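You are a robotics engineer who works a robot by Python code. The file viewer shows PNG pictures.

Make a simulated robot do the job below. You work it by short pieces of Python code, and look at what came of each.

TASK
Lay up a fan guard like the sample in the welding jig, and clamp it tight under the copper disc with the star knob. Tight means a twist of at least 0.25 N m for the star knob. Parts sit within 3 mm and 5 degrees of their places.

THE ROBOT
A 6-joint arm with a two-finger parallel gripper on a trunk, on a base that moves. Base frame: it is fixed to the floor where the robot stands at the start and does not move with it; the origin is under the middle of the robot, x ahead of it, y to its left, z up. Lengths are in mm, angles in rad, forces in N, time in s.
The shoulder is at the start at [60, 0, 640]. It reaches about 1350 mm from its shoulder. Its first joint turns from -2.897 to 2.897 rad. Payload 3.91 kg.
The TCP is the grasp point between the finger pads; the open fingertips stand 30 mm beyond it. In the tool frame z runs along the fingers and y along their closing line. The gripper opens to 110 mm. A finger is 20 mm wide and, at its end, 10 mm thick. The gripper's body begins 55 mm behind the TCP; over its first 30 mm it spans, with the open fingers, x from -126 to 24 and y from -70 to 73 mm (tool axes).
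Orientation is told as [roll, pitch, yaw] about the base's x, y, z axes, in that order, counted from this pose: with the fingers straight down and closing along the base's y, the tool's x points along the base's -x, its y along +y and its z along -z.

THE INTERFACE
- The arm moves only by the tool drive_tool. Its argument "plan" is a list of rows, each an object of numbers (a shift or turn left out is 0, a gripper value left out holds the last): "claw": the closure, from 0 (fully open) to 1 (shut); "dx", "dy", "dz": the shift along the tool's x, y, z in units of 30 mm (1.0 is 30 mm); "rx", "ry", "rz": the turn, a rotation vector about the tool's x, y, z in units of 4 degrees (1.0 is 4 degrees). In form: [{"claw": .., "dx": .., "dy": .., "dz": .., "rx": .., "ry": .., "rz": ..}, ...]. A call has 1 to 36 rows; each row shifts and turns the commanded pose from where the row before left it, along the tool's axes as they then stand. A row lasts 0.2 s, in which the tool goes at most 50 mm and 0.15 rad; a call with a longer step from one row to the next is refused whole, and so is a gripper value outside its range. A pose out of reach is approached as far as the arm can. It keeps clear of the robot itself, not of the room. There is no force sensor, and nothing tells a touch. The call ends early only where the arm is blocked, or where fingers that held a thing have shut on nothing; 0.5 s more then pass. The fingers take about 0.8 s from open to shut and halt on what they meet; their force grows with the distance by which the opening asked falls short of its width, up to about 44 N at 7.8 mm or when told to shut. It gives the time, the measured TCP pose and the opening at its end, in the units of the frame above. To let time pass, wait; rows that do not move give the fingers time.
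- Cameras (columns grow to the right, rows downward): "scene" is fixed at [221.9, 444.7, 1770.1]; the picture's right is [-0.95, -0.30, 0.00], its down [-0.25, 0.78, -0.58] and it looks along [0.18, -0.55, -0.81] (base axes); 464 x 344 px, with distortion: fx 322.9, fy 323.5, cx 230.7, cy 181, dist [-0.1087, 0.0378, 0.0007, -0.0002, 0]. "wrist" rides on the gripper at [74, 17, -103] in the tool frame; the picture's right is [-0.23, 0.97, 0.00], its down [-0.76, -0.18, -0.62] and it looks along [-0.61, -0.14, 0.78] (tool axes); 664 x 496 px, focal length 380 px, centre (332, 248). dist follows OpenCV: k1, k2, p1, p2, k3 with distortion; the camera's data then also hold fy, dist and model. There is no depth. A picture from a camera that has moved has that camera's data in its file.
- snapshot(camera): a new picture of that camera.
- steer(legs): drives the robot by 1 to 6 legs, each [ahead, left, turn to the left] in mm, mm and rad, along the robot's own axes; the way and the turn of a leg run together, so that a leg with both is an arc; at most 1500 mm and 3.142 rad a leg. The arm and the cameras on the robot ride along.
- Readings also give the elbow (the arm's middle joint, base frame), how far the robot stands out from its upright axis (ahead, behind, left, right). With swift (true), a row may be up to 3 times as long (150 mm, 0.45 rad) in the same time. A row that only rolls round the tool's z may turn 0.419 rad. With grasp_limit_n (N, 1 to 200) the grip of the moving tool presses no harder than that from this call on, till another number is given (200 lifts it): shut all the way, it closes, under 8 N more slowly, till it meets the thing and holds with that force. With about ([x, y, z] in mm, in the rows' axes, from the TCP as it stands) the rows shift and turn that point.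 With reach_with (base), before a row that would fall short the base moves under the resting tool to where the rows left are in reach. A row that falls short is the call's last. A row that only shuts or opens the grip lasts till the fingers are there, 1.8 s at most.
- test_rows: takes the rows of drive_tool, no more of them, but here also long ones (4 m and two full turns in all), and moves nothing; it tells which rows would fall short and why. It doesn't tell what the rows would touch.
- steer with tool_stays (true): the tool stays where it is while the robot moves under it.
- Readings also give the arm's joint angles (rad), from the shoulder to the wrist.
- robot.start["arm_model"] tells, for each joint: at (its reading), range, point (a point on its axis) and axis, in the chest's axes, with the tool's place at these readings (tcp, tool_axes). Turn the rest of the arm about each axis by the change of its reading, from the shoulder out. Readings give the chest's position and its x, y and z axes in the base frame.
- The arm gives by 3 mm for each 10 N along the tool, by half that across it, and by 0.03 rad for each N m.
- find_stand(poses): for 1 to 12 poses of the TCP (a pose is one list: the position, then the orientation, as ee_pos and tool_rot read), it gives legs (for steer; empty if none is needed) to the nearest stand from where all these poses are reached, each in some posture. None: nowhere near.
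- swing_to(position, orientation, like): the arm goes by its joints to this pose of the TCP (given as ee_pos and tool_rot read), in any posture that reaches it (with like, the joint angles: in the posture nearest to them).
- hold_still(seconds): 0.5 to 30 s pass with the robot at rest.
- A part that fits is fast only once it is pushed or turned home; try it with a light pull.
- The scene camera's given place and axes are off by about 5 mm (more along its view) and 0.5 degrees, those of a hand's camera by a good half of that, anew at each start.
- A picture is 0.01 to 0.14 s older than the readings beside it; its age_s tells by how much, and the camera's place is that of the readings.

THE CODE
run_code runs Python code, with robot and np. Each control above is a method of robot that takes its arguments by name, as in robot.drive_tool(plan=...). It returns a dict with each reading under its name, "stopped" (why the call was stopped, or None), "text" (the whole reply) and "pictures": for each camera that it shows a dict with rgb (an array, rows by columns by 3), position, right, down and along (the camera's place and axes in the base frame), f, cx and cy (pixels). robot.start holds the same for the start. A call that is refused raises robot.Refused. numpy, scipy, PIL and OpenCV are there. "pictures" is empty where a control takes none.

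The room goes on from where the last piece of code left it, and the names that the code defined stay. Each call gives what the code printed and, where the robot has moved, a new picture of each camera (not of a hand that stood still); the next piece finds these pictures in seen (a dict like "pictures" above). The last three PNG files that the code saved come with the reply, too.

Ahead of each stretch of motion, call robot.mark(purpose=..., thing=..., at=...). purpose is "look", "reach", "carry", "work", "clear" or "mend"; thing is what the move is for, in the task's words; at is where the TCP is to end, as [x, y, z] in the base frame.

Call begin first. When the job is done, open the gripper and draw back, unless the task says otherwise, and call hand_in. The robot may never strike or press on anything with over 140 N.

Request:
begin()

```text
The code runs in /workdir/runs/start0.
clock: 0.0
ee_pos: [259.9, -573.2, 1184.8]
tool_rot: [0.001, -0.002, -0.001]
gripper_width: 110.1
joint angles: [1.237, 0.056, 0.0, 1.299, 0.002, 1.784, -1.237]
elbow: [87.0, -72.0, 1227.4]
robot x, y, heading: [2.1, 3.2, -0.0]
stands out: [388.0, 305.0, 305.0, 644.0]
chest position: [60.8, -1.1, 641.0]
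chest axes: [[1.0, 0.0, -0.0017], [0.0, 1.0, 0.0021], [0.0017, -0.0021, 1.0]]
at 0 s; pictures: scene, wrist
```

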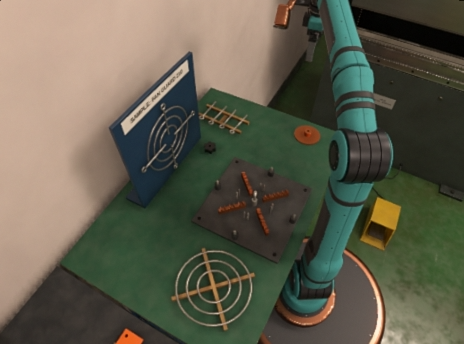

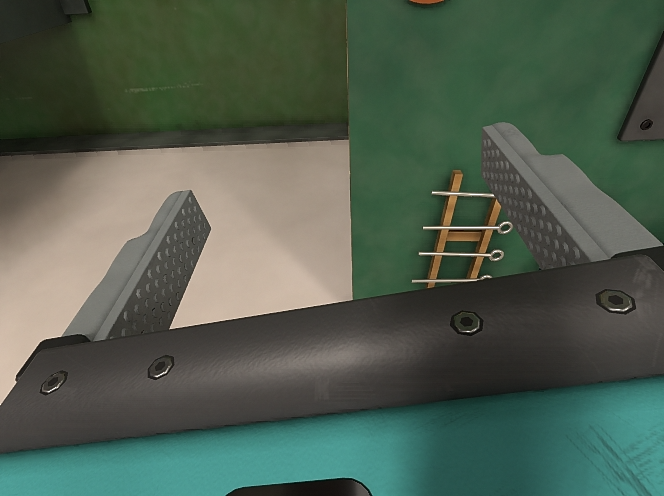

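```python
from PIL import Image
import cv2
s=robot.start
print(s.keys())
print(s['text'])
for k,v in s['pictures'].items():
    print(k,{a:b for a,b in v.items() if a!='rgb'})
print(s['arm_model'])
im=s['pictures']['scene']['rgb']
Image.fromarray(im).resize((464*3,344*3),Image.LANCZOS).save('sc.png')
Image.fromarray(im[40:210,100:260]).resize((160*7,170*7),Image.BICUBIC).save('sc1.png')
Image.fromarray(im[140:340,160:330]).resize((170*6,200*6),Image.BICUBIC).save('sc2.png')
```

```text
dict_keys(['stopped', 'text', 'clock', 'ee_pos', 'tool_rot', 'gripper_width', 'joint angles', 'elbow', 'robot x, y, heading', 'stands out', 'chest position', 'chest axes', 'pictures', 'arm_model'])
clock: 0.0
ee_pos: [259.9, -573.2, 1184.8]
tool_rot: [0.001, -0.002, -0.001]
gripper_width: 110.1
joint angles: [1.237, 0.056, 0.0, 1.299, 0.002, 1.784, -1.237]
elbow: [87.0, -72.0, 1227.4]
robot x, y, heading: [2.1, 3.2, -0.0]
stands out: [388.0, 305.0, 305.0, 644.0]
chest position: [60.8, -1.1, 641.0]
chest axes: [[1.0, 0.0, -0.0017], [0.0, 1.0, 0.0021], [0.0017, -0.0021, 1.0]]
scene {'position': array([ 221.9,  444.7, 1770.1]), 'right': array([-0.953 , -0.3029,  0.    ]), 'down': array([-0.2467,  0.7762, -0.5803]), 'along': array([ 0.1758, -0.553 , -0.8144]), 'f': 322.9, 'cx': 230.7, 'cy': 181.0, 'fy': 323.5, 'dist': array([-0.1087,  0.0378,  0.0007, -0.0002,  0.    ]), 'model': 'radial', 'age_s': 0.047}
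wrist {'position': array([ 187.5, -555.4, 1285.7]), 'right': array([0.2268, 0.9739, 0.0018]), 'down': array([ 0.7604, -0.1783,  0.6244]), 'along': array([ 0.6084, -0.1402, -0.7811]), 'f': 380.4, 'cx': 332.0, 'cy': 248.0, 'age_s': 0.019}
{'at': [1.23709, 0.05603, 0.0, 1.29922, 0.00209, 1.78355, -1.23691], 'range': [[-2.86234, 2.86234], [-1.46608, 2.05949], [0.0, 0.0], [0.03491, 2.56563], [-2.86234, 2.86234], [-2.00713, 2.00713], [-3.00197, 3.00197]], 'point': [[-0.8, 1.1, -149.4], [-1.1, 1.4, 0.6], [1.9, -7.6, 178.2], [23.9, -72.3, 590.1], [76.5, -224.4, 673.2], [195.4, -567.7, 753.7], [195.7, -568.0, 683.7]], 'axis': [[0.0017, -0.0021, -1.0], [0.9449, 0.3275, 0.0009], [0.0, 0.0, 0.0], [0.9449, 0.3275, 0.0009], [0.3195, -0.9225, 0.2164], [0.9447, 0.3279, 0.0029], [0.0045, -0.004, -1.0]], 'slides': [False, False, False, False, False, False, False], 'tcp': [196.4, -568.5, 548.7], 'tool_axes': [[-1.0, -0.0003, -0.0045], [-0.0002, 1.0, -0.004], [0.0045, -0.004, -1.0]]}
at 0 s; pictures: sc.png, sc1.png, sc2.png
```

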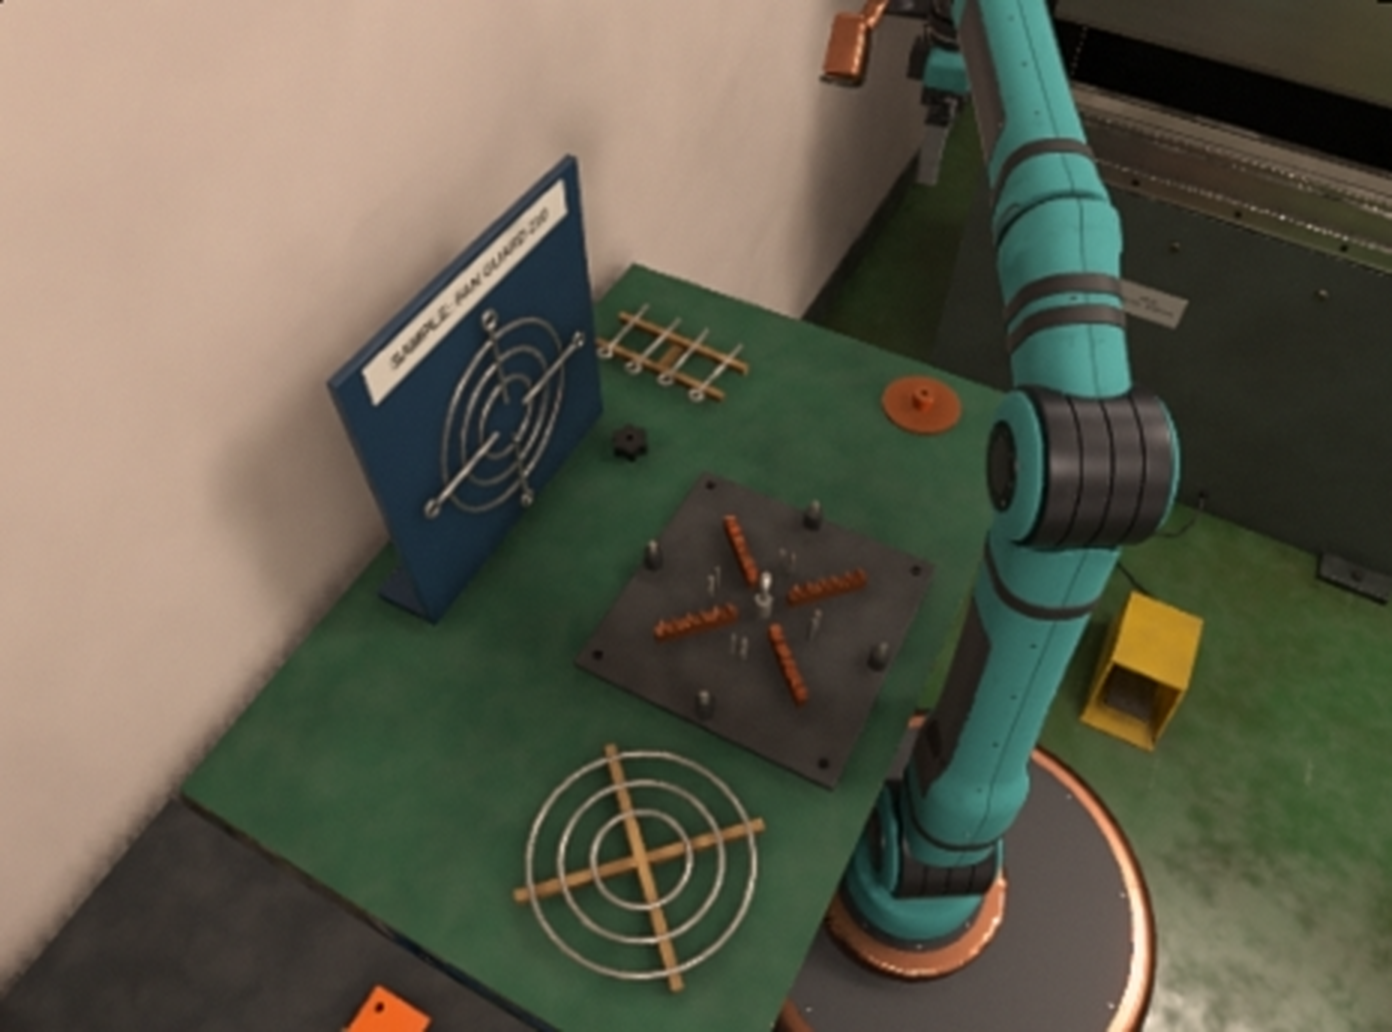

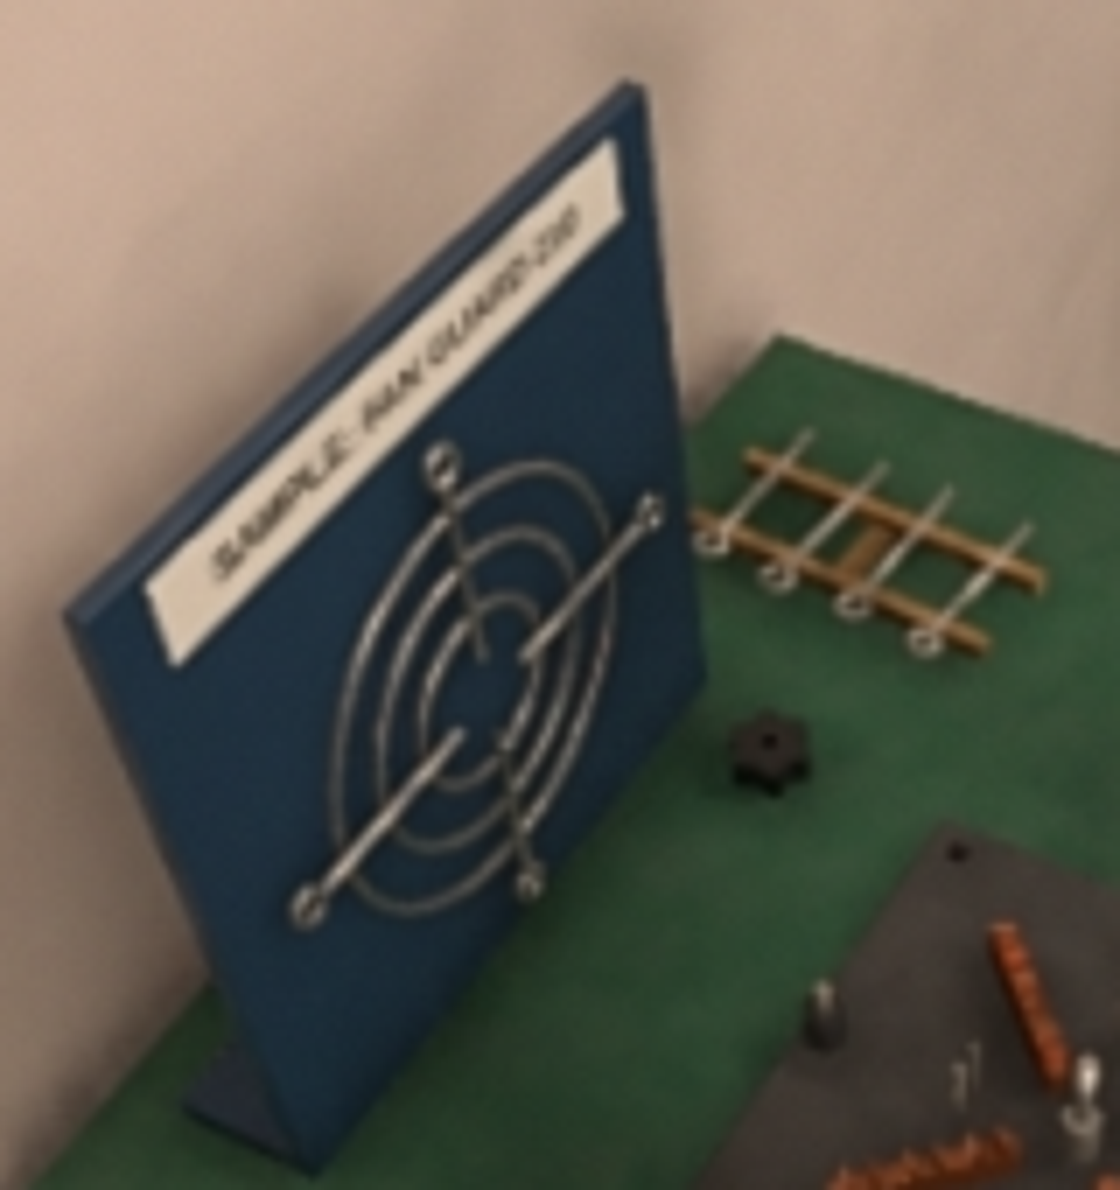

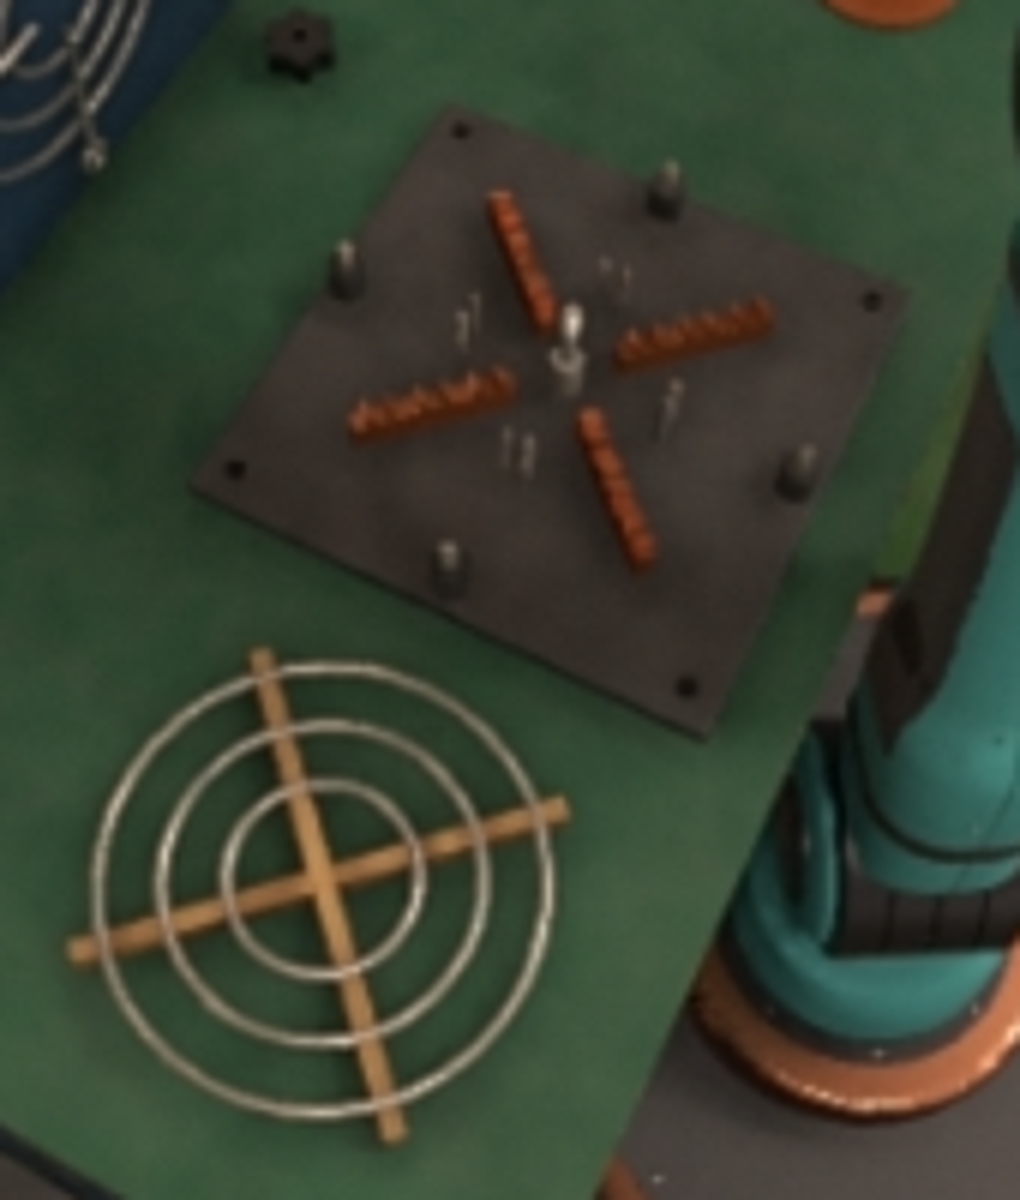

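```python
from scipy.spatial.transform import Rotation as Rot
from scipy.optimize import least_squares
np.set_printoptions(precision=3,suppress=True,linewidth=150)
def camK(c): return np.array([[c['f'],0,c['cx']],[0,c.get('fy',c['f']),c['cy']],[0,0,1.]])
def camR(c):
    M=np.array([c['right'],c['down'],c['along']],float); U,_,V=np.linalg.svd(M); return U@V
def ray(c,uv):
    uv=np.array(uv,float).reshape(-1,1,2)
    n=cv2.undistortPoints(uv,camK(c),np.array(c.get('dist',np.zeros(5)),float)).reshape(-1,2)
    d=np.c_[n,np.ones(len(n))]@camR(c)
    return (d/np.linalg.norm(d,axis=1)[:,None]).squeeze()
def proj(c,P):
    P=np.array(P,float).reshape(-1,3)
    q=(P-c['position'])@camR(c).T
    uv,_=cv2.projectPoints(q,np.zeros(3),np.zeros(3),camK(c),np.array(c.get('dist',np.zeros(5)),float))
    return uv.reshape(-1,2).squeeze()
def onz(c,uv,z):
    d=np.atleast_2d(ray(c,uv)); t=(z-c['position'][2])/d[:,2]
    return (c['position']+d*t[:,None]).squeeze()
def tri(obs):
    A=np.zeros((3,3));b=np.zeros(3)
    for c,uv in obs:
        d=ray(c,uv);M=np.eye(3)-np.outer(d,d);A+=M;b+=M@c['position']
    P=np.linalg.solve(A,b)
    return P,[np.round(proj(c,P)-uv,1) for c,uv in obs]
def crop(c,x0,y0,x1,y1,k,name,pts=None,grid=10):
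    im=c['rgb'][y0:y1,x0:x1]
    im=cv2.resize(im,None,fx=k,fy=k,interpolation=cv2.INTER_CUBIC).copy()
    if grid:
        for x in range((x0//grid+1)*grid,x1,grid):
            X=int((x-x0+.5)*k); cv2.line(im,(X,0),(X,8),(255,255,0),1); cv2.putText(im,str(x),(X-12,20),0,0.35,(255,255,0),1)
        for y in range((y0//grid+1)*grid,y1,grid):
            Y=int((y-y0+.5)*k); cv2.line(im,(0,Y),(8,Y),(255,255,0),1); cv2.putText(im,str(y),(10,Y+4),0,0.35,(255,255,0),1)
    if pts is not None:
        for p in np.atleast_2d(pts):
            if np.all(np.abs(p)<5000): cv2.circle(im,(int(round((p[0]-x0+.5)*k-.5)),int(round((p[1]-y0+.5)*k-.5))),1,(0,255,255),-1)
    Image.fromarray(im).save(name)
S0=s['pictures']['scene'];W0=s['pictures']['wrist']
f1=lambda x,y:(100+x/7-.5,40+y/7-.5)
f2=lambda x,y:(160+x/6-.5,140+y/6-.5)
print(tri([(S0,f1(925,641)),(W0,(505,227))]))
print(tri([(S0,f1(853,602)),(W0,(496,255))]))
print(tri([(S0,f2(461,131)),(W0,(646,125))]))
print(tri([(S0,f1(1029,525)),(W0,(432,193))]))
crop(W0,400,150,540,300,7,'a.png')
```

```text
(array([ 498.412, -397.757,  880.3  ]), [array([-3.1, -3.6]), array([  2.6, -14.2])])
(array([ 541.854, -409.283,  885.124]), [array([-2.6, -3.4]), array([  2.2, -12. ])])
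(array([ 420.741, -251.819,  872.789]), [array([0.4, 0.3]), array([-0.4,  1.7])])
(array([ 451.121, -489.458,  877.855]), [array([0.3, 0.3]), array([-0.2,  1.6])])
at 0 s; pictures: a.png
```

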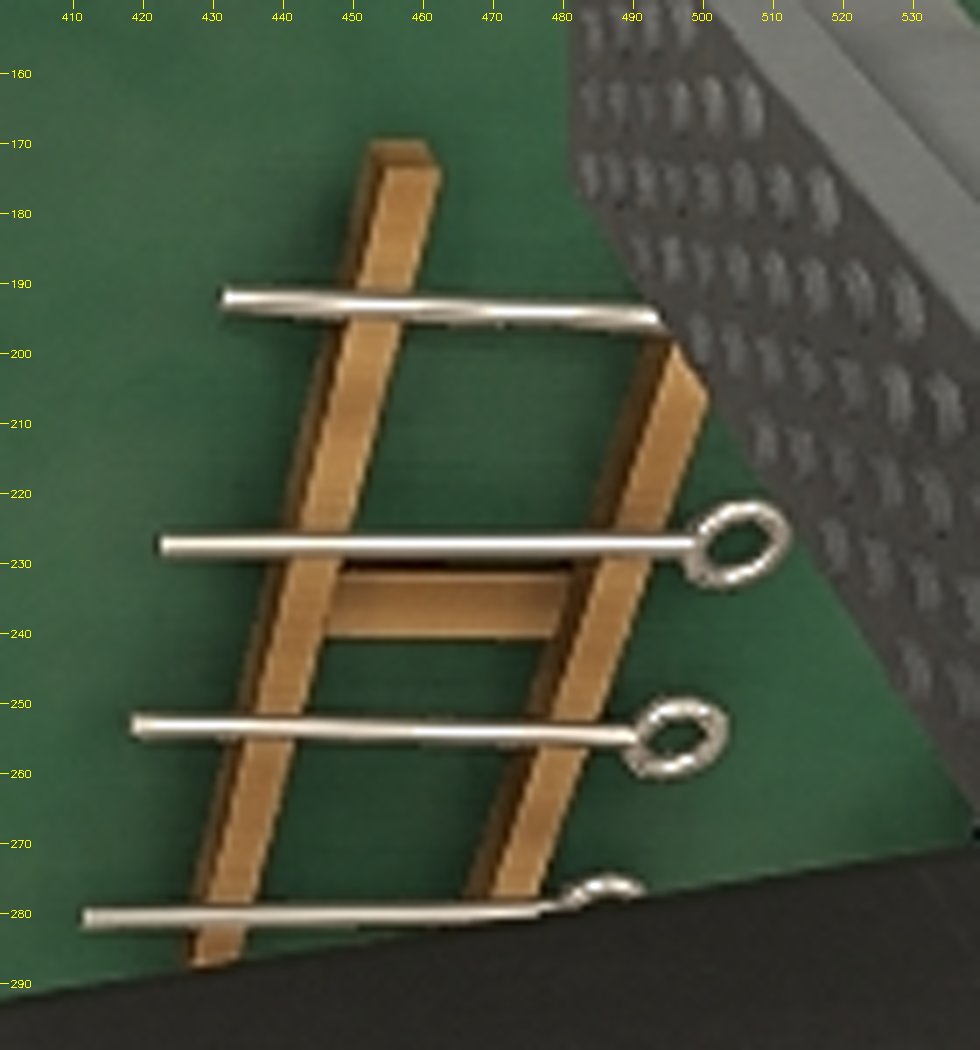

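```python
print(tri([(S0,f1(853,602)),(W0,(505,227))]))
print(tri([(S0,f1(778,575)),(W0,(496.5,254.7))]))
print(tri([(S0,f1(952,487)),(W0,(422.5,227.3))]))
print(tri([(S0,f1(887,463)),(W0,(418.5,253))]))
print(tri([(S0,f1(812,430)),(W0,(411.5,280.5))]))
z=872
for n,p in dict(h1=(461,131),h2=(872,299),h3=(687,686),h4=(235,469),c=(568,385),p1=(665,207),p2=(795,488),p3=(450,585),p4=(346,287)).items(): print(n,onz(S0,f2(*p),z))
for n,p in dict(rc=(322,880),a=(260,655),b=(565,808),c=(395,1135),d=(70,952),r1=(228,880),r1b=(420,880),r2=(162,880),r2b=(485,880),r3=(97,880),r3b=(548,880)).items(): print(n,onz(S0,f2(*p),880))
print('knob',onz(S0,f1(769,742),885))
print('disc',onz(S0,(922/3-.5,405/3-.5),865))
for n,p in dict(b1=(435,622),b2=(603,412),t1=(635,263),t2=(183,797),t3=(775,1030),t4=(1000,392)).items(): print(n,onz(S0,(p[0]/3-.5,p[1]/3-.5),860))
for z in (1150,1200,1250): print(onz(S0,(335/3,385/3),z),onz(S0,(575/3,157/3),z))
```

```text
(array([ 526.094, -399.257,  878.089]), [array([0.5, 0.6]), array([-0.3,  2.2])])
(array([ 573.679, -407.994,  876.787]), [array([0.4, 0.5]), array([-0.3,  1.9])])
(array([ 501.573, -505.396,  878.109]), [array([0.4, 0.5]), array([-0.3,  2.1])])
(array([ 544.466, -514.33 ,  877.636]), [array([0.4, 0.5]), array([-0.2,  1.7])])
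(array([ 596.155, -529.135,  876.838]), [array([0.3, 0.5]), array([-0.3,  1.7])])
h1 [ 422.65  -253.277  872.   ]
h2 [ 167.017 -208.094  872.   ]
h3 [213.481  47.887 872.   ]
h4 [469.316   1.189 872.   ]
c [ 315.532 -102.084  872.   ]
p1 [ 293.528 -235.275  872.   ]
p2 [184.743 -76.958 872.   ]
p3 [341.334  30.724 872.   ]
p4 [ 451.276 -126.404  872.   ]
rc [352.09  195.606 880.   ]
a [418.275  99.112 880.   ]
b [254.212 128.48  880.   ]
c [285.005 292.074 880.   ]
d [450.136 262.569 880.   ]
r1 [393.485 208.997 880.   ]
r1b [308.945 181.807 880.   ]
r2 [422.584 218.499 880.   ]
r2b [280.307 172.737 880.   ]
r3 [451.288 227.941 880.   ]
r3b [252.516 164.002 880.   ]
knob [ 535.584 -284.379  885.   ]
disc [ 203.207 -469.507  865.   ]
b1 [657.788  12.38  860.   ]
b2 [ 592.143 -336.579  860.   ]
t1 [ 654.454 -631.381  860.   ]
t2 [812.223 277.118 860.   ]
t3 [194.784 296.881 860.   ]
t4 [ 107.768 -530.9    860.   ]
[ 717.621  -45.768 1150.   ] [ 642.919 -444.49  1150.   ]
[ 677.65   -6.22 1200.  ] [ 608.971 -372.793 1200.   ]
[ 637.679   33.327 1250.   ] [ 575.024 -301.096 1250.   ]
at 0 s; pictures: none, as the robot has not moved
```

```python
E=[onz(S0,f2(*p),860) for p in [(597,1195),(700,960),(808,725),(870,580),(925,450),(975,345)]]
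print(np.array(E))
# arm model
am=s['arm_model']
def fk(q):
    R=np.eye(3);t=np.zeros(3);pts=[]
    for i in range(7):
        a=np.array(am['axis'][i]);p=np.array(am['point'][i])
        pts.append(R@p+t)
        if np.linalg.norm(a)>0:
            Ri=Rot.from_rotvec(a/np.linalg.norm(a)*(q[i]-am['at'][i])).as_matrix()
            t=t+R@(p-Ri@p);R=R@Ri
    return R@np.array(am['tcp'])+t,R@np.array(am['tool_axes']).T,np.array(pts)
R0=np.diag([-1.,1,-1])
def Rof(rpy): return Rot.from_euler('xyz',rpy).as_matrix()@R0
def Ryaw(d): return Rof([0,0,np.radians(d)])
def ik(P,R,chest,q0=None):
    P=np.array(P,float)-chest
    if q0 is None:
        yaw=Rot.from_matrix(R@R0).as_euler('xyz')[2]
        a=-np.arctan2(P[1],P[0]); q0=[a,0,0,1.5,0,1.6,-a-yaw]
    def f(q):
        p,r,_=fk(q);return np.r_[p-P,200*Rot.from_matrix(r@R.T).as_rotvec(),q[2]]
    return least_squares(f,q0).x
nrm=np.array([np.cos(np.radians(-10.3)),np.sin(np.radians(-10.3))])
de=np.mean(np.array(E)[:,:2]@nrm);print(np.array(E)[:,:2]@nrm)
for bx,by in [(0,0),(-100,0),(-150,0),(-200,0)]:
    ch=np.array([60.+bx,by,640]);print('base',bx,by)
    for n,P in dict(spoke=(610,-470,900),knob=(535,-284,900),ring=(352,300,900),near=(230,-85,905),disc=(203,-470,900)).items():
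        q=ik(P,Ryaw(0),ch);_,_,pts=fk(q);d=pts[2]-pts[1];c=ch+d/d[2]*220
        print('  ',n,q.round(2),'axis to edge',round(de-c[:2]@nrm))
```

```text
[[ 194.568  286.075  860.   ]
 [ 175.623  173.036  860.   ]
 [ 151.032   44.907  860.   ]
 [ 135.937  -42.493  860.   ]
 [ 121.142 -127.89   860.   ]
 [ 104.908 -203.598  860.   ]]
[140.281 141.853 140.568 141.344 142.056 139.621]
base 0 0
   spoke [ 0.71  0.24  0.    1.6   0.    1.3  -0.71] axis to edge 36
   knob [ 0.54 -0.04 -0.    1.94  0.    1.25 -0.54] axis to edge 90
   ring [-0.79 -0.28  0.    2.15  0.    1.27  0.79] axis to edge 118
   near [ 0.47 -0.72 -0.    2.39  0.    1.48 -0.47] axis to edge 268
   disc [ 1.27 -0.14 -0.    2.04 -0.    1.25 -1.27] axis to edge 97
base -100 0
   spoke [ 0.63  0.38  0.    1.41  0.    1.36 -0.63] axis to edge 103
   knob [ 0.46  0.11  0.    1.77  0.    1.27 -0.46] axis to edge 158
   ring [-0.65 -0.15 -0.    2.04  0.    1.25  0.65] axis to edge 203
   near [ 0.31 -0.53 -0.    2.31  0.    1.37 -0.31] axis to edge 309
   disc [ 1.09 -0.08 -0.    1.98 -0.    1.25 -1.09] axis to edge 191
base -150 0
   spoke [ 0.59  0.45 -0.    1.3   0.    1.39 -0.59] axis to edge 133
   knob [ 0.43  0.18  0.    1.68  0.    1.28 -0.43] axis to edge 191
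   ring [-0.59 -0.08  0.    1.97  0.    1.25  0.59] axis to edge 242
   near [ 0.27 -0.44 -0.    2.25  0.    1.33 -0.27] axis to edge 332
   disc [ 1.01 -0.04 -0.    1.93 -0.    1.25 -1.01] axis to edge 236
base -200 0
   spoke [ 0.56  0.53 -0.    1.17  0.    1.44 -0.56] axis to edge 160
   knob [ 0.4   0.26  0.    1.58  0.    1.31 -0.4 ] axis to edge 223
   ring [-0.54 -0.01 -0.    1.9   0.    1.25  0.54] axis to edge 280
   near [ 0.23 -0.35  0.    2.19  0.    1.3  -0.23] axis to edge 358
   disc [ 0.94  0.01 -0.    1.89 -0.    1.25 -0.94] axis to edge 278
at 0 s; pictures: none, as the robot has not moved
```

```python
for p in [(1153,748),(1083,718),(1190,670),(1390,1030),(1390,800),(1390,600),(1175,505)]:
    P=onz(S0,(p[0]/3-.5,p[1]/3-.5),0);print(p,P,np.hypot(P[0]+150,P[1]))
t=np.linspace(0,6.28,200)
crop(S0,270,150,464,344,5,'a.png',proj(S0,np.c_[-150+305*np.cos(t),305*np.sin(t),0*t]),grid=20)
```

```text
(1153, 748) [-423.028 -560.597    0.   ] 623.5493360063116
(1083, 718) [-278.727 -585.92     0.   ] 599.893982986766
(1190, 670) [-492.772 -765.744   -0.   ] 838.9610713732583
(1390, 1030) [-863.621 -139.196    0.   ] 727.0695107752058
(1390, 800) [-899.017 -584.996    0.   ] 950.3927873631885
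(1390, 600) [ -946.579 -1089.464     0.   ] 1349.6185306035384
(1175, 505) [ -450.777 -1213.662     0.   ] 1250.3763272523242
at 0 s; pictures: a.png
```

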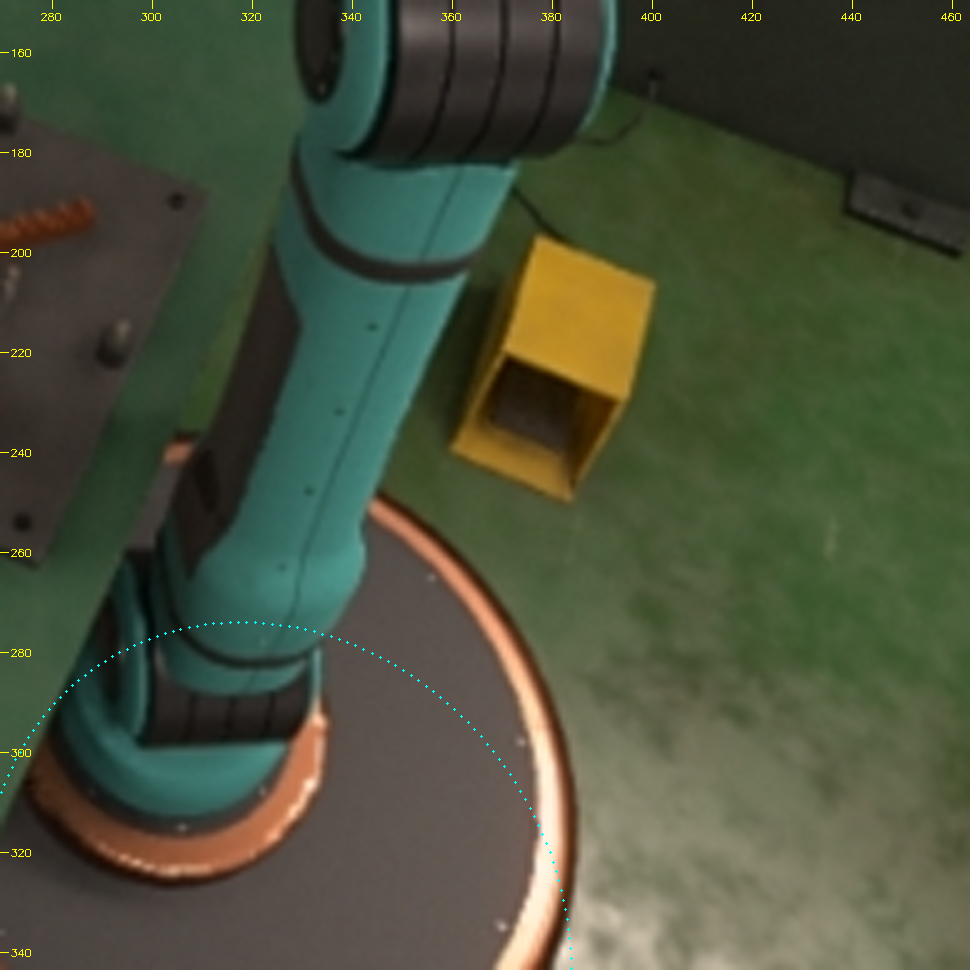

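```python
robot.mark(purpose='reach',thing='stand for the welding jig, clear of the table edge',at=[110,-573,1185])
r=robot.steer(legs=[[-150,0,0]])
print(r['text'])
LOG=[s,r]
W1=r['pictures']['wrist'];S1=r['pictures']['scene']
for x in LOG:
    c=x['pictures']['wrist'];R=Rof(x['tool_rot']);print(R.T@(c['position']-x['ee_pos']),camR(c)@R, x['ee_pos'],x['tool_rot'])
```

```text
clock: 1.5
ee_pos: [111.7, -573.4, 1183.0]
tool_rot: [0.003, 0.0, -0.001]
gripper_width: 110.1
joint angles: [1.236, 0.058, 0.0, 1.299, 0.002, 1.784, -1.236]
elbow: [-65.6, -75.8, 1226.3]
robot x, y, heading: [-148.6, -0.4, -0.001]
stands out: [390.0, 305.0, 305.0, 644.0]
chest position: [-88.2, -1.4, 639.6]
chest axes: [[1.0, 0.0002, -0.0021], [-0.0002, 1.0, 0.0022], [0.0021, -0.0022, 1.0]]
Traceback (most recent call last):
  File "code6", line 6, in <module>
    W1=r['pictures']['wrist'];S1=r['pictures']['scene']
       ~~~~~~~~~~~~~^^^^^^^^^
KeyError: 'wrist'
at 1 s; pictures: scene, wrist
```

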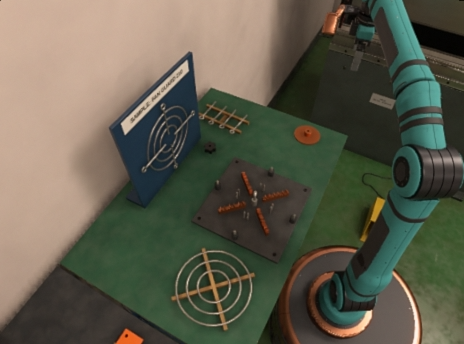

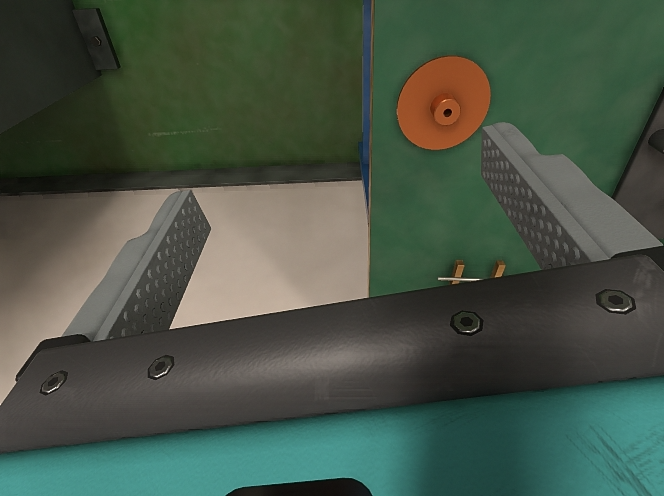

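```python
S1=seen['scene']
for i in range(3):
    x=robot.snapshot(camera='wrist');print(x['text'][:200]);c=x['pictures']['wrist'];print(c['position'],c['right'],c['along'])
print(x.keys())
W1=c
for x,c in ((s,W0),(r,W1)):
    R=Rof(x['tool_rot']);print(R.T@(c['position']-x['ee_pos']),camR(c)@R, x['ee_pos'],x['tool_rot'],x['joint angles'])
print(robot.test_rows(plan=[{'dy':5}]))
```

```text
taken
[  39.  -555.4 1286.4] [0.227 0.974 0.001] [ 0.606 -0.14  -0.783]
taken
[  39.  -555.4 1286.4] [0.227 0.974 0.001] [ 0.606 -0.14  -0.783]
taken
[  39.  -555.4 1286.4] [0.227 0.974 0.001] [ 0.606 -0.14  -0.783]
dict_keys(['stopped', 'text', 'taken', 'pictures'])
[  72.216   17.829 -101.027] [[-0.226  0.974 -0.   ]
 [-0.762 -0.177 -0.623]
 [-0.607 -0.14   0.782]] [259.9, -573.2, 1184.8] [0.001, -0.002, -0.001] [1.237, 0.056, 0.0, 1.299, 0.002, 1.784, -1.237]
[  72.718   18.237 -103.346] [[-0.226  0.974  0.002]
 [-0.762 -0.175 -0.623]
 [-0.606 -0.142  0.782]] [111.7, -573.4, 1183.0] [0.003, 0.0, -0.001] [1.236, 0.058, 0.0, 1.299, 0.002, 1.784, -1.236]
{'stopped': None, 'text': 'every row is in reach', 'every row is in reach': '', 'pictures': {}}
at 1 s; pictures: scene, wrist
```

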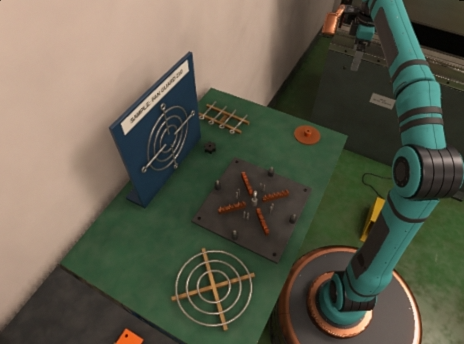

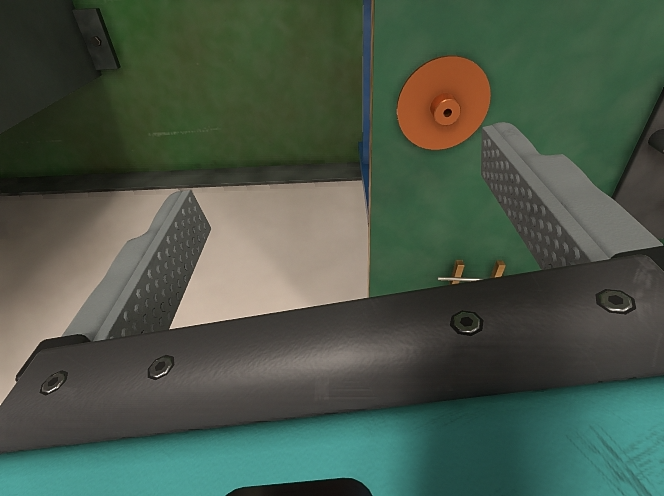

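```python
from scipy.spatial.transform import Slerp
CUR={'p':np.array(r['ee_pos'],float),'R':Rof(r['tool_rot']),'w':110.}
HIST=[]
def claw(w): return float(np.clip(1-w/110.,0,1))
def rows_from(poses,p0,R0_):
    rows=[];p=p0;R=R0_
    for P,Rn,w in poses:
        d=R.T@(P-p)/30;rv=np.degrees(Rot.from_matrix(R.T@Rn).as_rotvec())/4
        row=dict(dx=d[0],dy=d[1],dz=d[2],rx=rv[0],ry=rv[1],rz=rv[2])
        row={k:float(v) for k,v in row.items()}
        if w is not None: row['claw']=claw(w)
        rows.append(row);p=P;R=Rn
    return rows
def path(wps,v=35,va=0.12,blend=25,ease=True):
    """wps: list of (P,R or None,width or None); corners are rounded; v mm per row"""
    Ps=[CUR['p']];Rs=[CUR['R']];ws=[CUR['w']]
    for P,R,w in wps:
        Ps.append(np.array(P,float));Rs.append(Rs[-1] if R is None else R);ws.append(ws[-1] if w is None else w)
    Ps=np.array(Ps)
    T=[0]
    for i in range(1,len(Ps)):
        T.append(T[-1]+max(np.linalg.norm(Ps[i]-Ps[i-1])/v,Rot.from_matrix(Rs[i-1].T@Rs[i]).magnitude()/va,1e-3))
    T=np.array(T);sl=Slerp(T,Rot.from_matrix(np.array(Rs)))
    n=int(np.ceil(T[-1]+(1 if ease else 0)))
    wt=np.ones(n)
    if ease and n>2: wt[0]=.6;wt[-1]=.4
    ts=np.cumsum(wt)/wt.sum()*T[-1];ts[-1]=T[-1]
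    pos=lambda t:np.array([np.interp(t,T,Ps[:,k]) for k in range(3)])
    out=[]
    for t in ts:
        h=min(blend/v,t,T[-1]-t)
        P=pos(np.linspace(t-h,t+h,21)).mean(1)
        out.append((P,sl(t).as_matrix(),float(np.interp(t,T,ws)) if len(set(ws))>1 else None))
    return out
def run(poses,**kw):
    rows=rows_from(poses,CUR['p'],CUR['R'])
    x=robot.drive_tool(plan=rows,**kw)
    CUR['p']=np.array(poses[-1][0]);CUR['R']=poses[-1][1]
    for q in poses:
        if q[2] is not None: CUR['w']=q[2]
    c=x['pictures'].get('wrist') or robot.snapshot(camera='wrist')['pictures']['wrist']
    c=dict(c);c['cmd']=(CUR['p'].copy(),CUR['R'].copy());c['ee']=np.array(x['ee_pos']);c['rot']=np.array(x['tool_rot']);c['q']=x['joint angles'];c['w']=x['gripper_width']
    HIST.append(c)
    print(len(HIST)-1,'stop',x['stopped'],'t',x['clock'],'cmd',CUR['p'].round(1),'ee',x['ee_pos'],'rot',x['tool_rot'],'w',x['gripper_width'],'q',x['joint angles'])
    print('   cam in cmd tool',CUR['R'].T@(c['position']-CUR['p']))
    return c
def go(wps,v=35,va=0.12,blend=25,**kw): return run(path(wps,v,va,blend),**kw)
robot.mark(purpose='reach',thing='small ring',at=[352,196,905])
c=go([((205,-130,1075),Ryaw(-5),None)],v=42)
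```

```text
0 stop None t 5.5 cmd [ 205. -130. 1075.] ee [203.3, -128.3, 1075.4] rot [-0.008, -0.002, -0.088] w 110.1 q [0.415, -0.463, 0.0, 1.951, -0.005, 1.649, -0.326]
   cam in cmd tool [  74.84    17.845 -103.5  ]
at 5 s; pictures: scene, wrist
```

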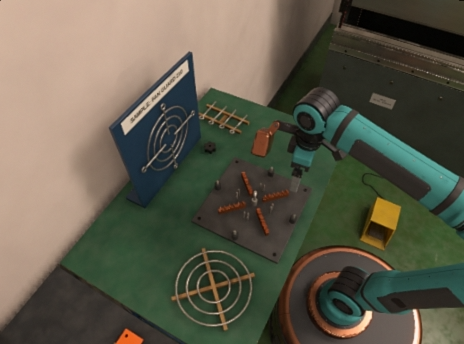

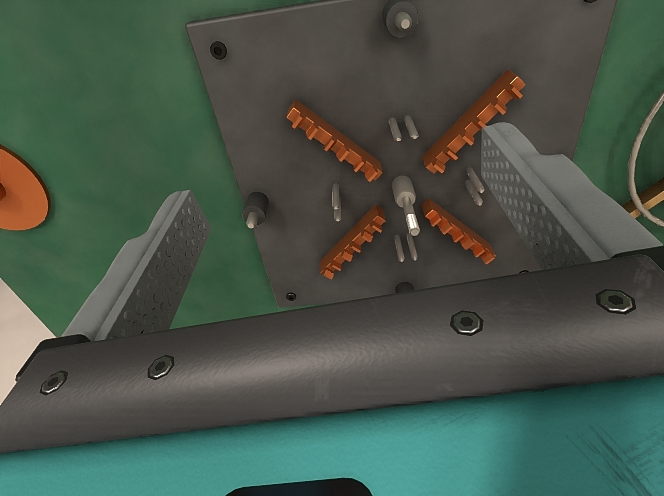

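```python
def avg(n=4,cam='wrist'):
    return np.mean([robot.snapshot(camera=cam)['pictures'][cam]['rgb'].astype(float) for i in range(n)],0).round().astype(np.uint8)
a=avg(4);print(np.abs(a.astype(float)-c['rgb']).mean())
c['rgb']=a
crop(c,230,80,430,310,5,'a.png')
crop(c,370,0,550,300,4,'b.png')
S2=seen['scene']
crop(S2,230,80,360,210,8,'c.png')
```

```text
1.587897962819018
at 5 s; pictures: a.png, b.png, c.png
```

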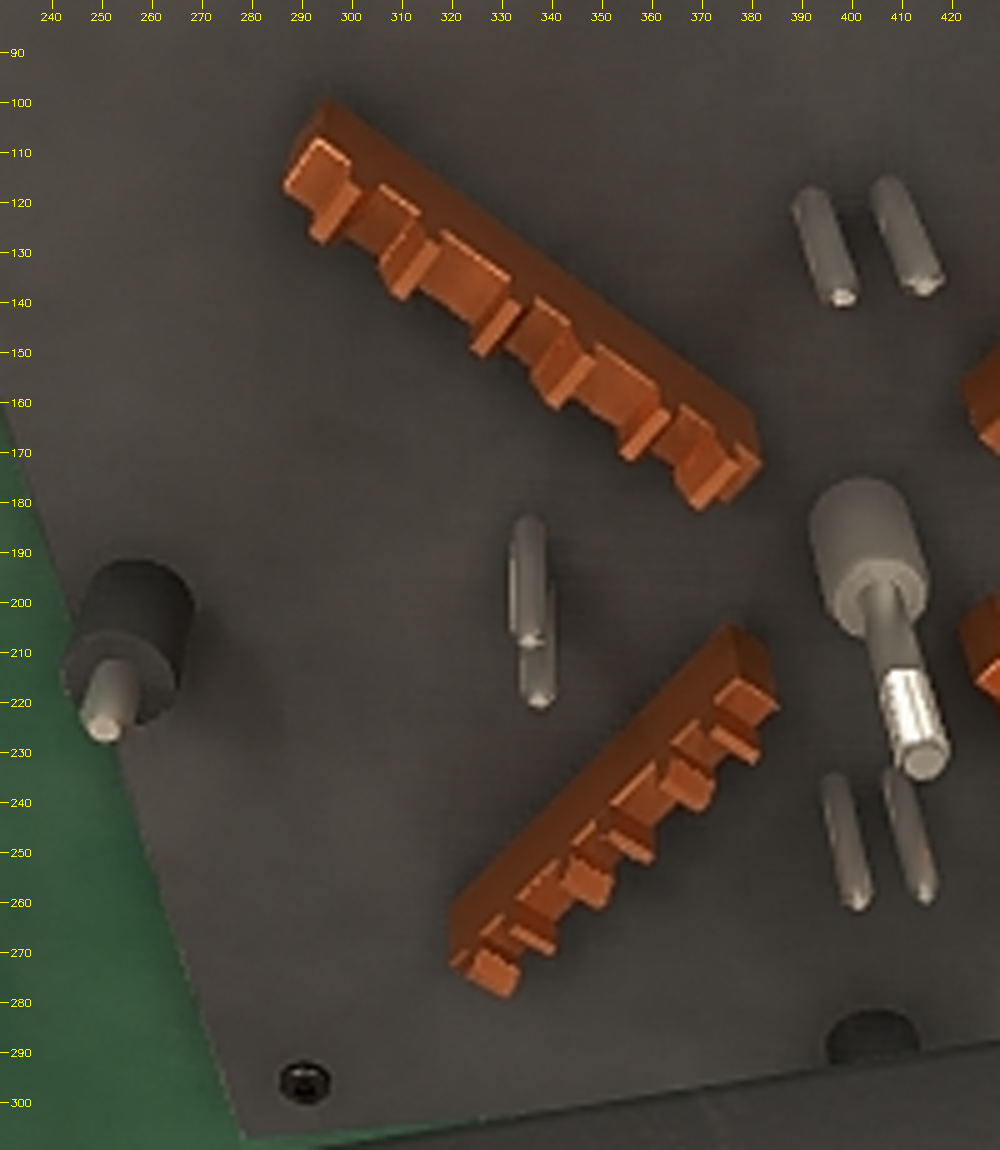

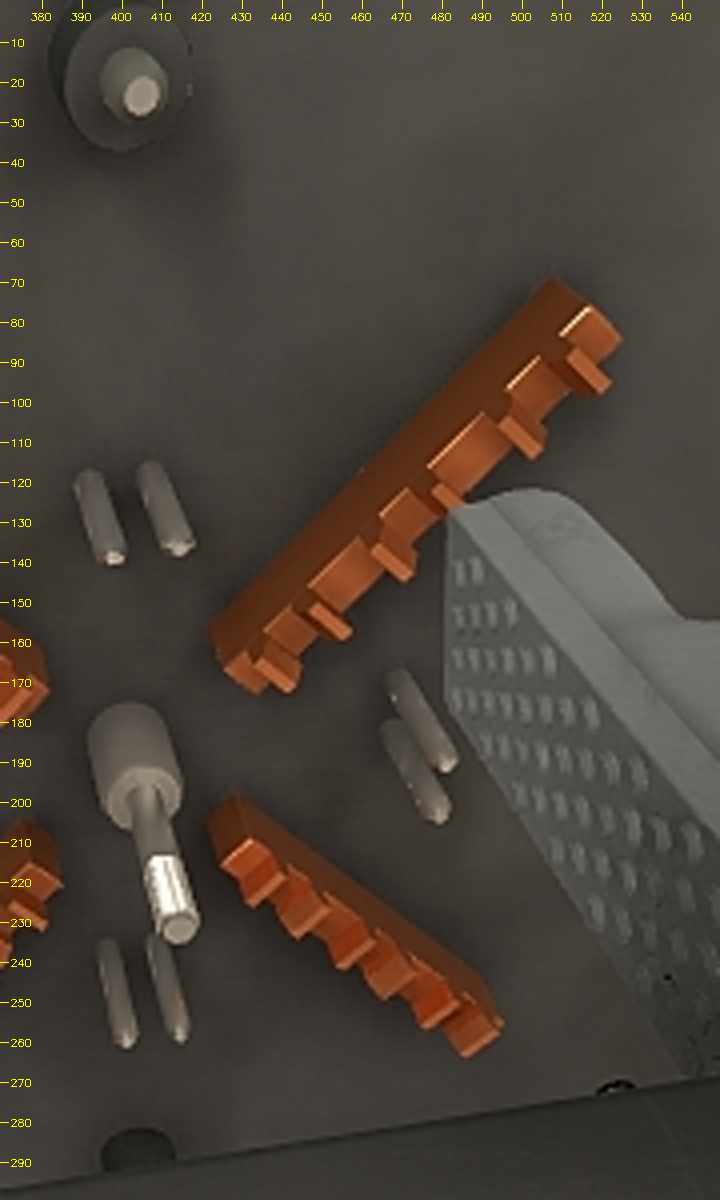

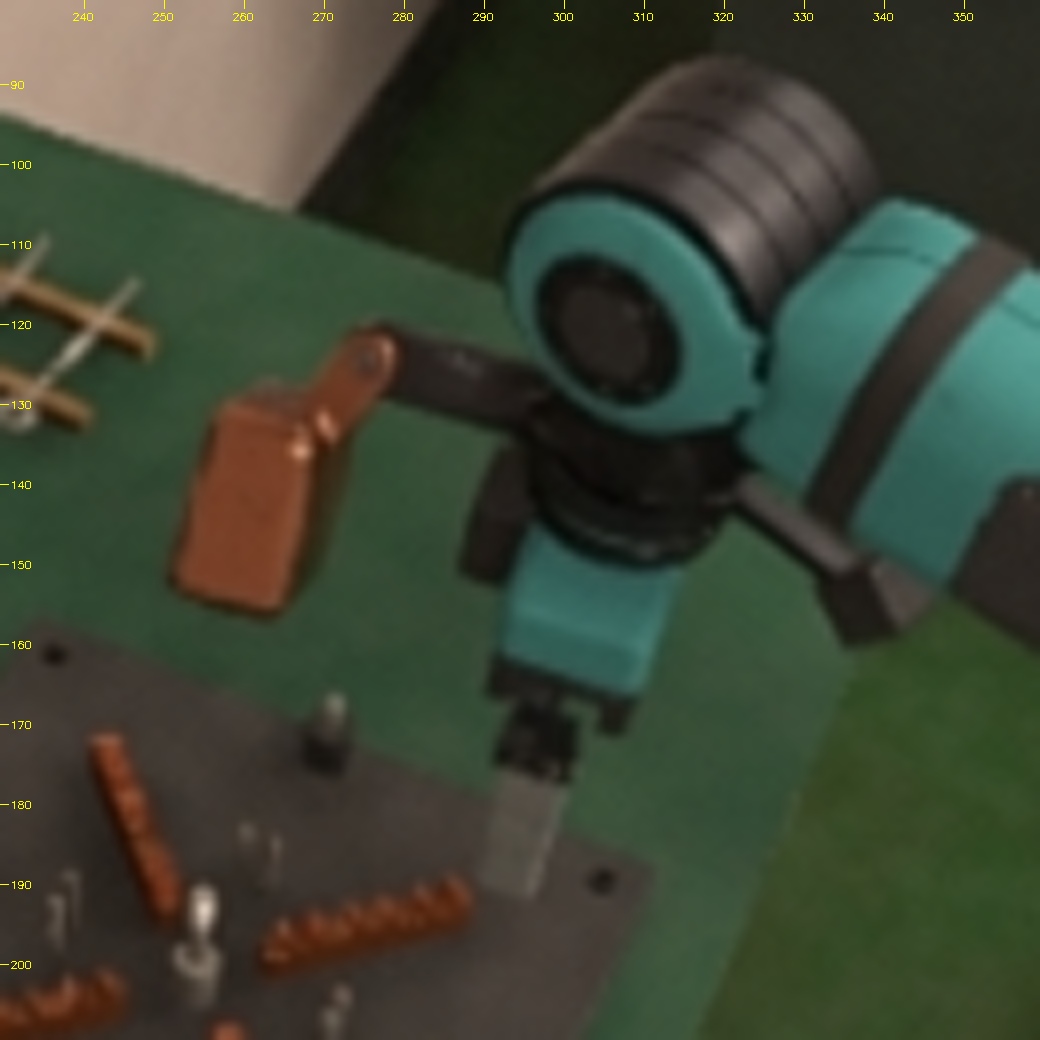

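```python
c=go([((240,0,1035),Ryaw(-8),None)],v=42)
c['rgb']=avg(4)
crop(c,0,0,330,330,4,'a.png')
```

```text
1 stop None t 7.0 cmd [ 240.    0. 1035.] ee [236.5, 0.4, 1035.9] rot [-0.005, -0.002, -0.135] w 110.1 q [-0.005, -0.459, 0.0, 2.021, -0.003, 1.576, 0.14]
   cam in cmd tool [  76.85    17.979 -103.9  ]
at 7 s; pictures: scene, wrist, a.png
```

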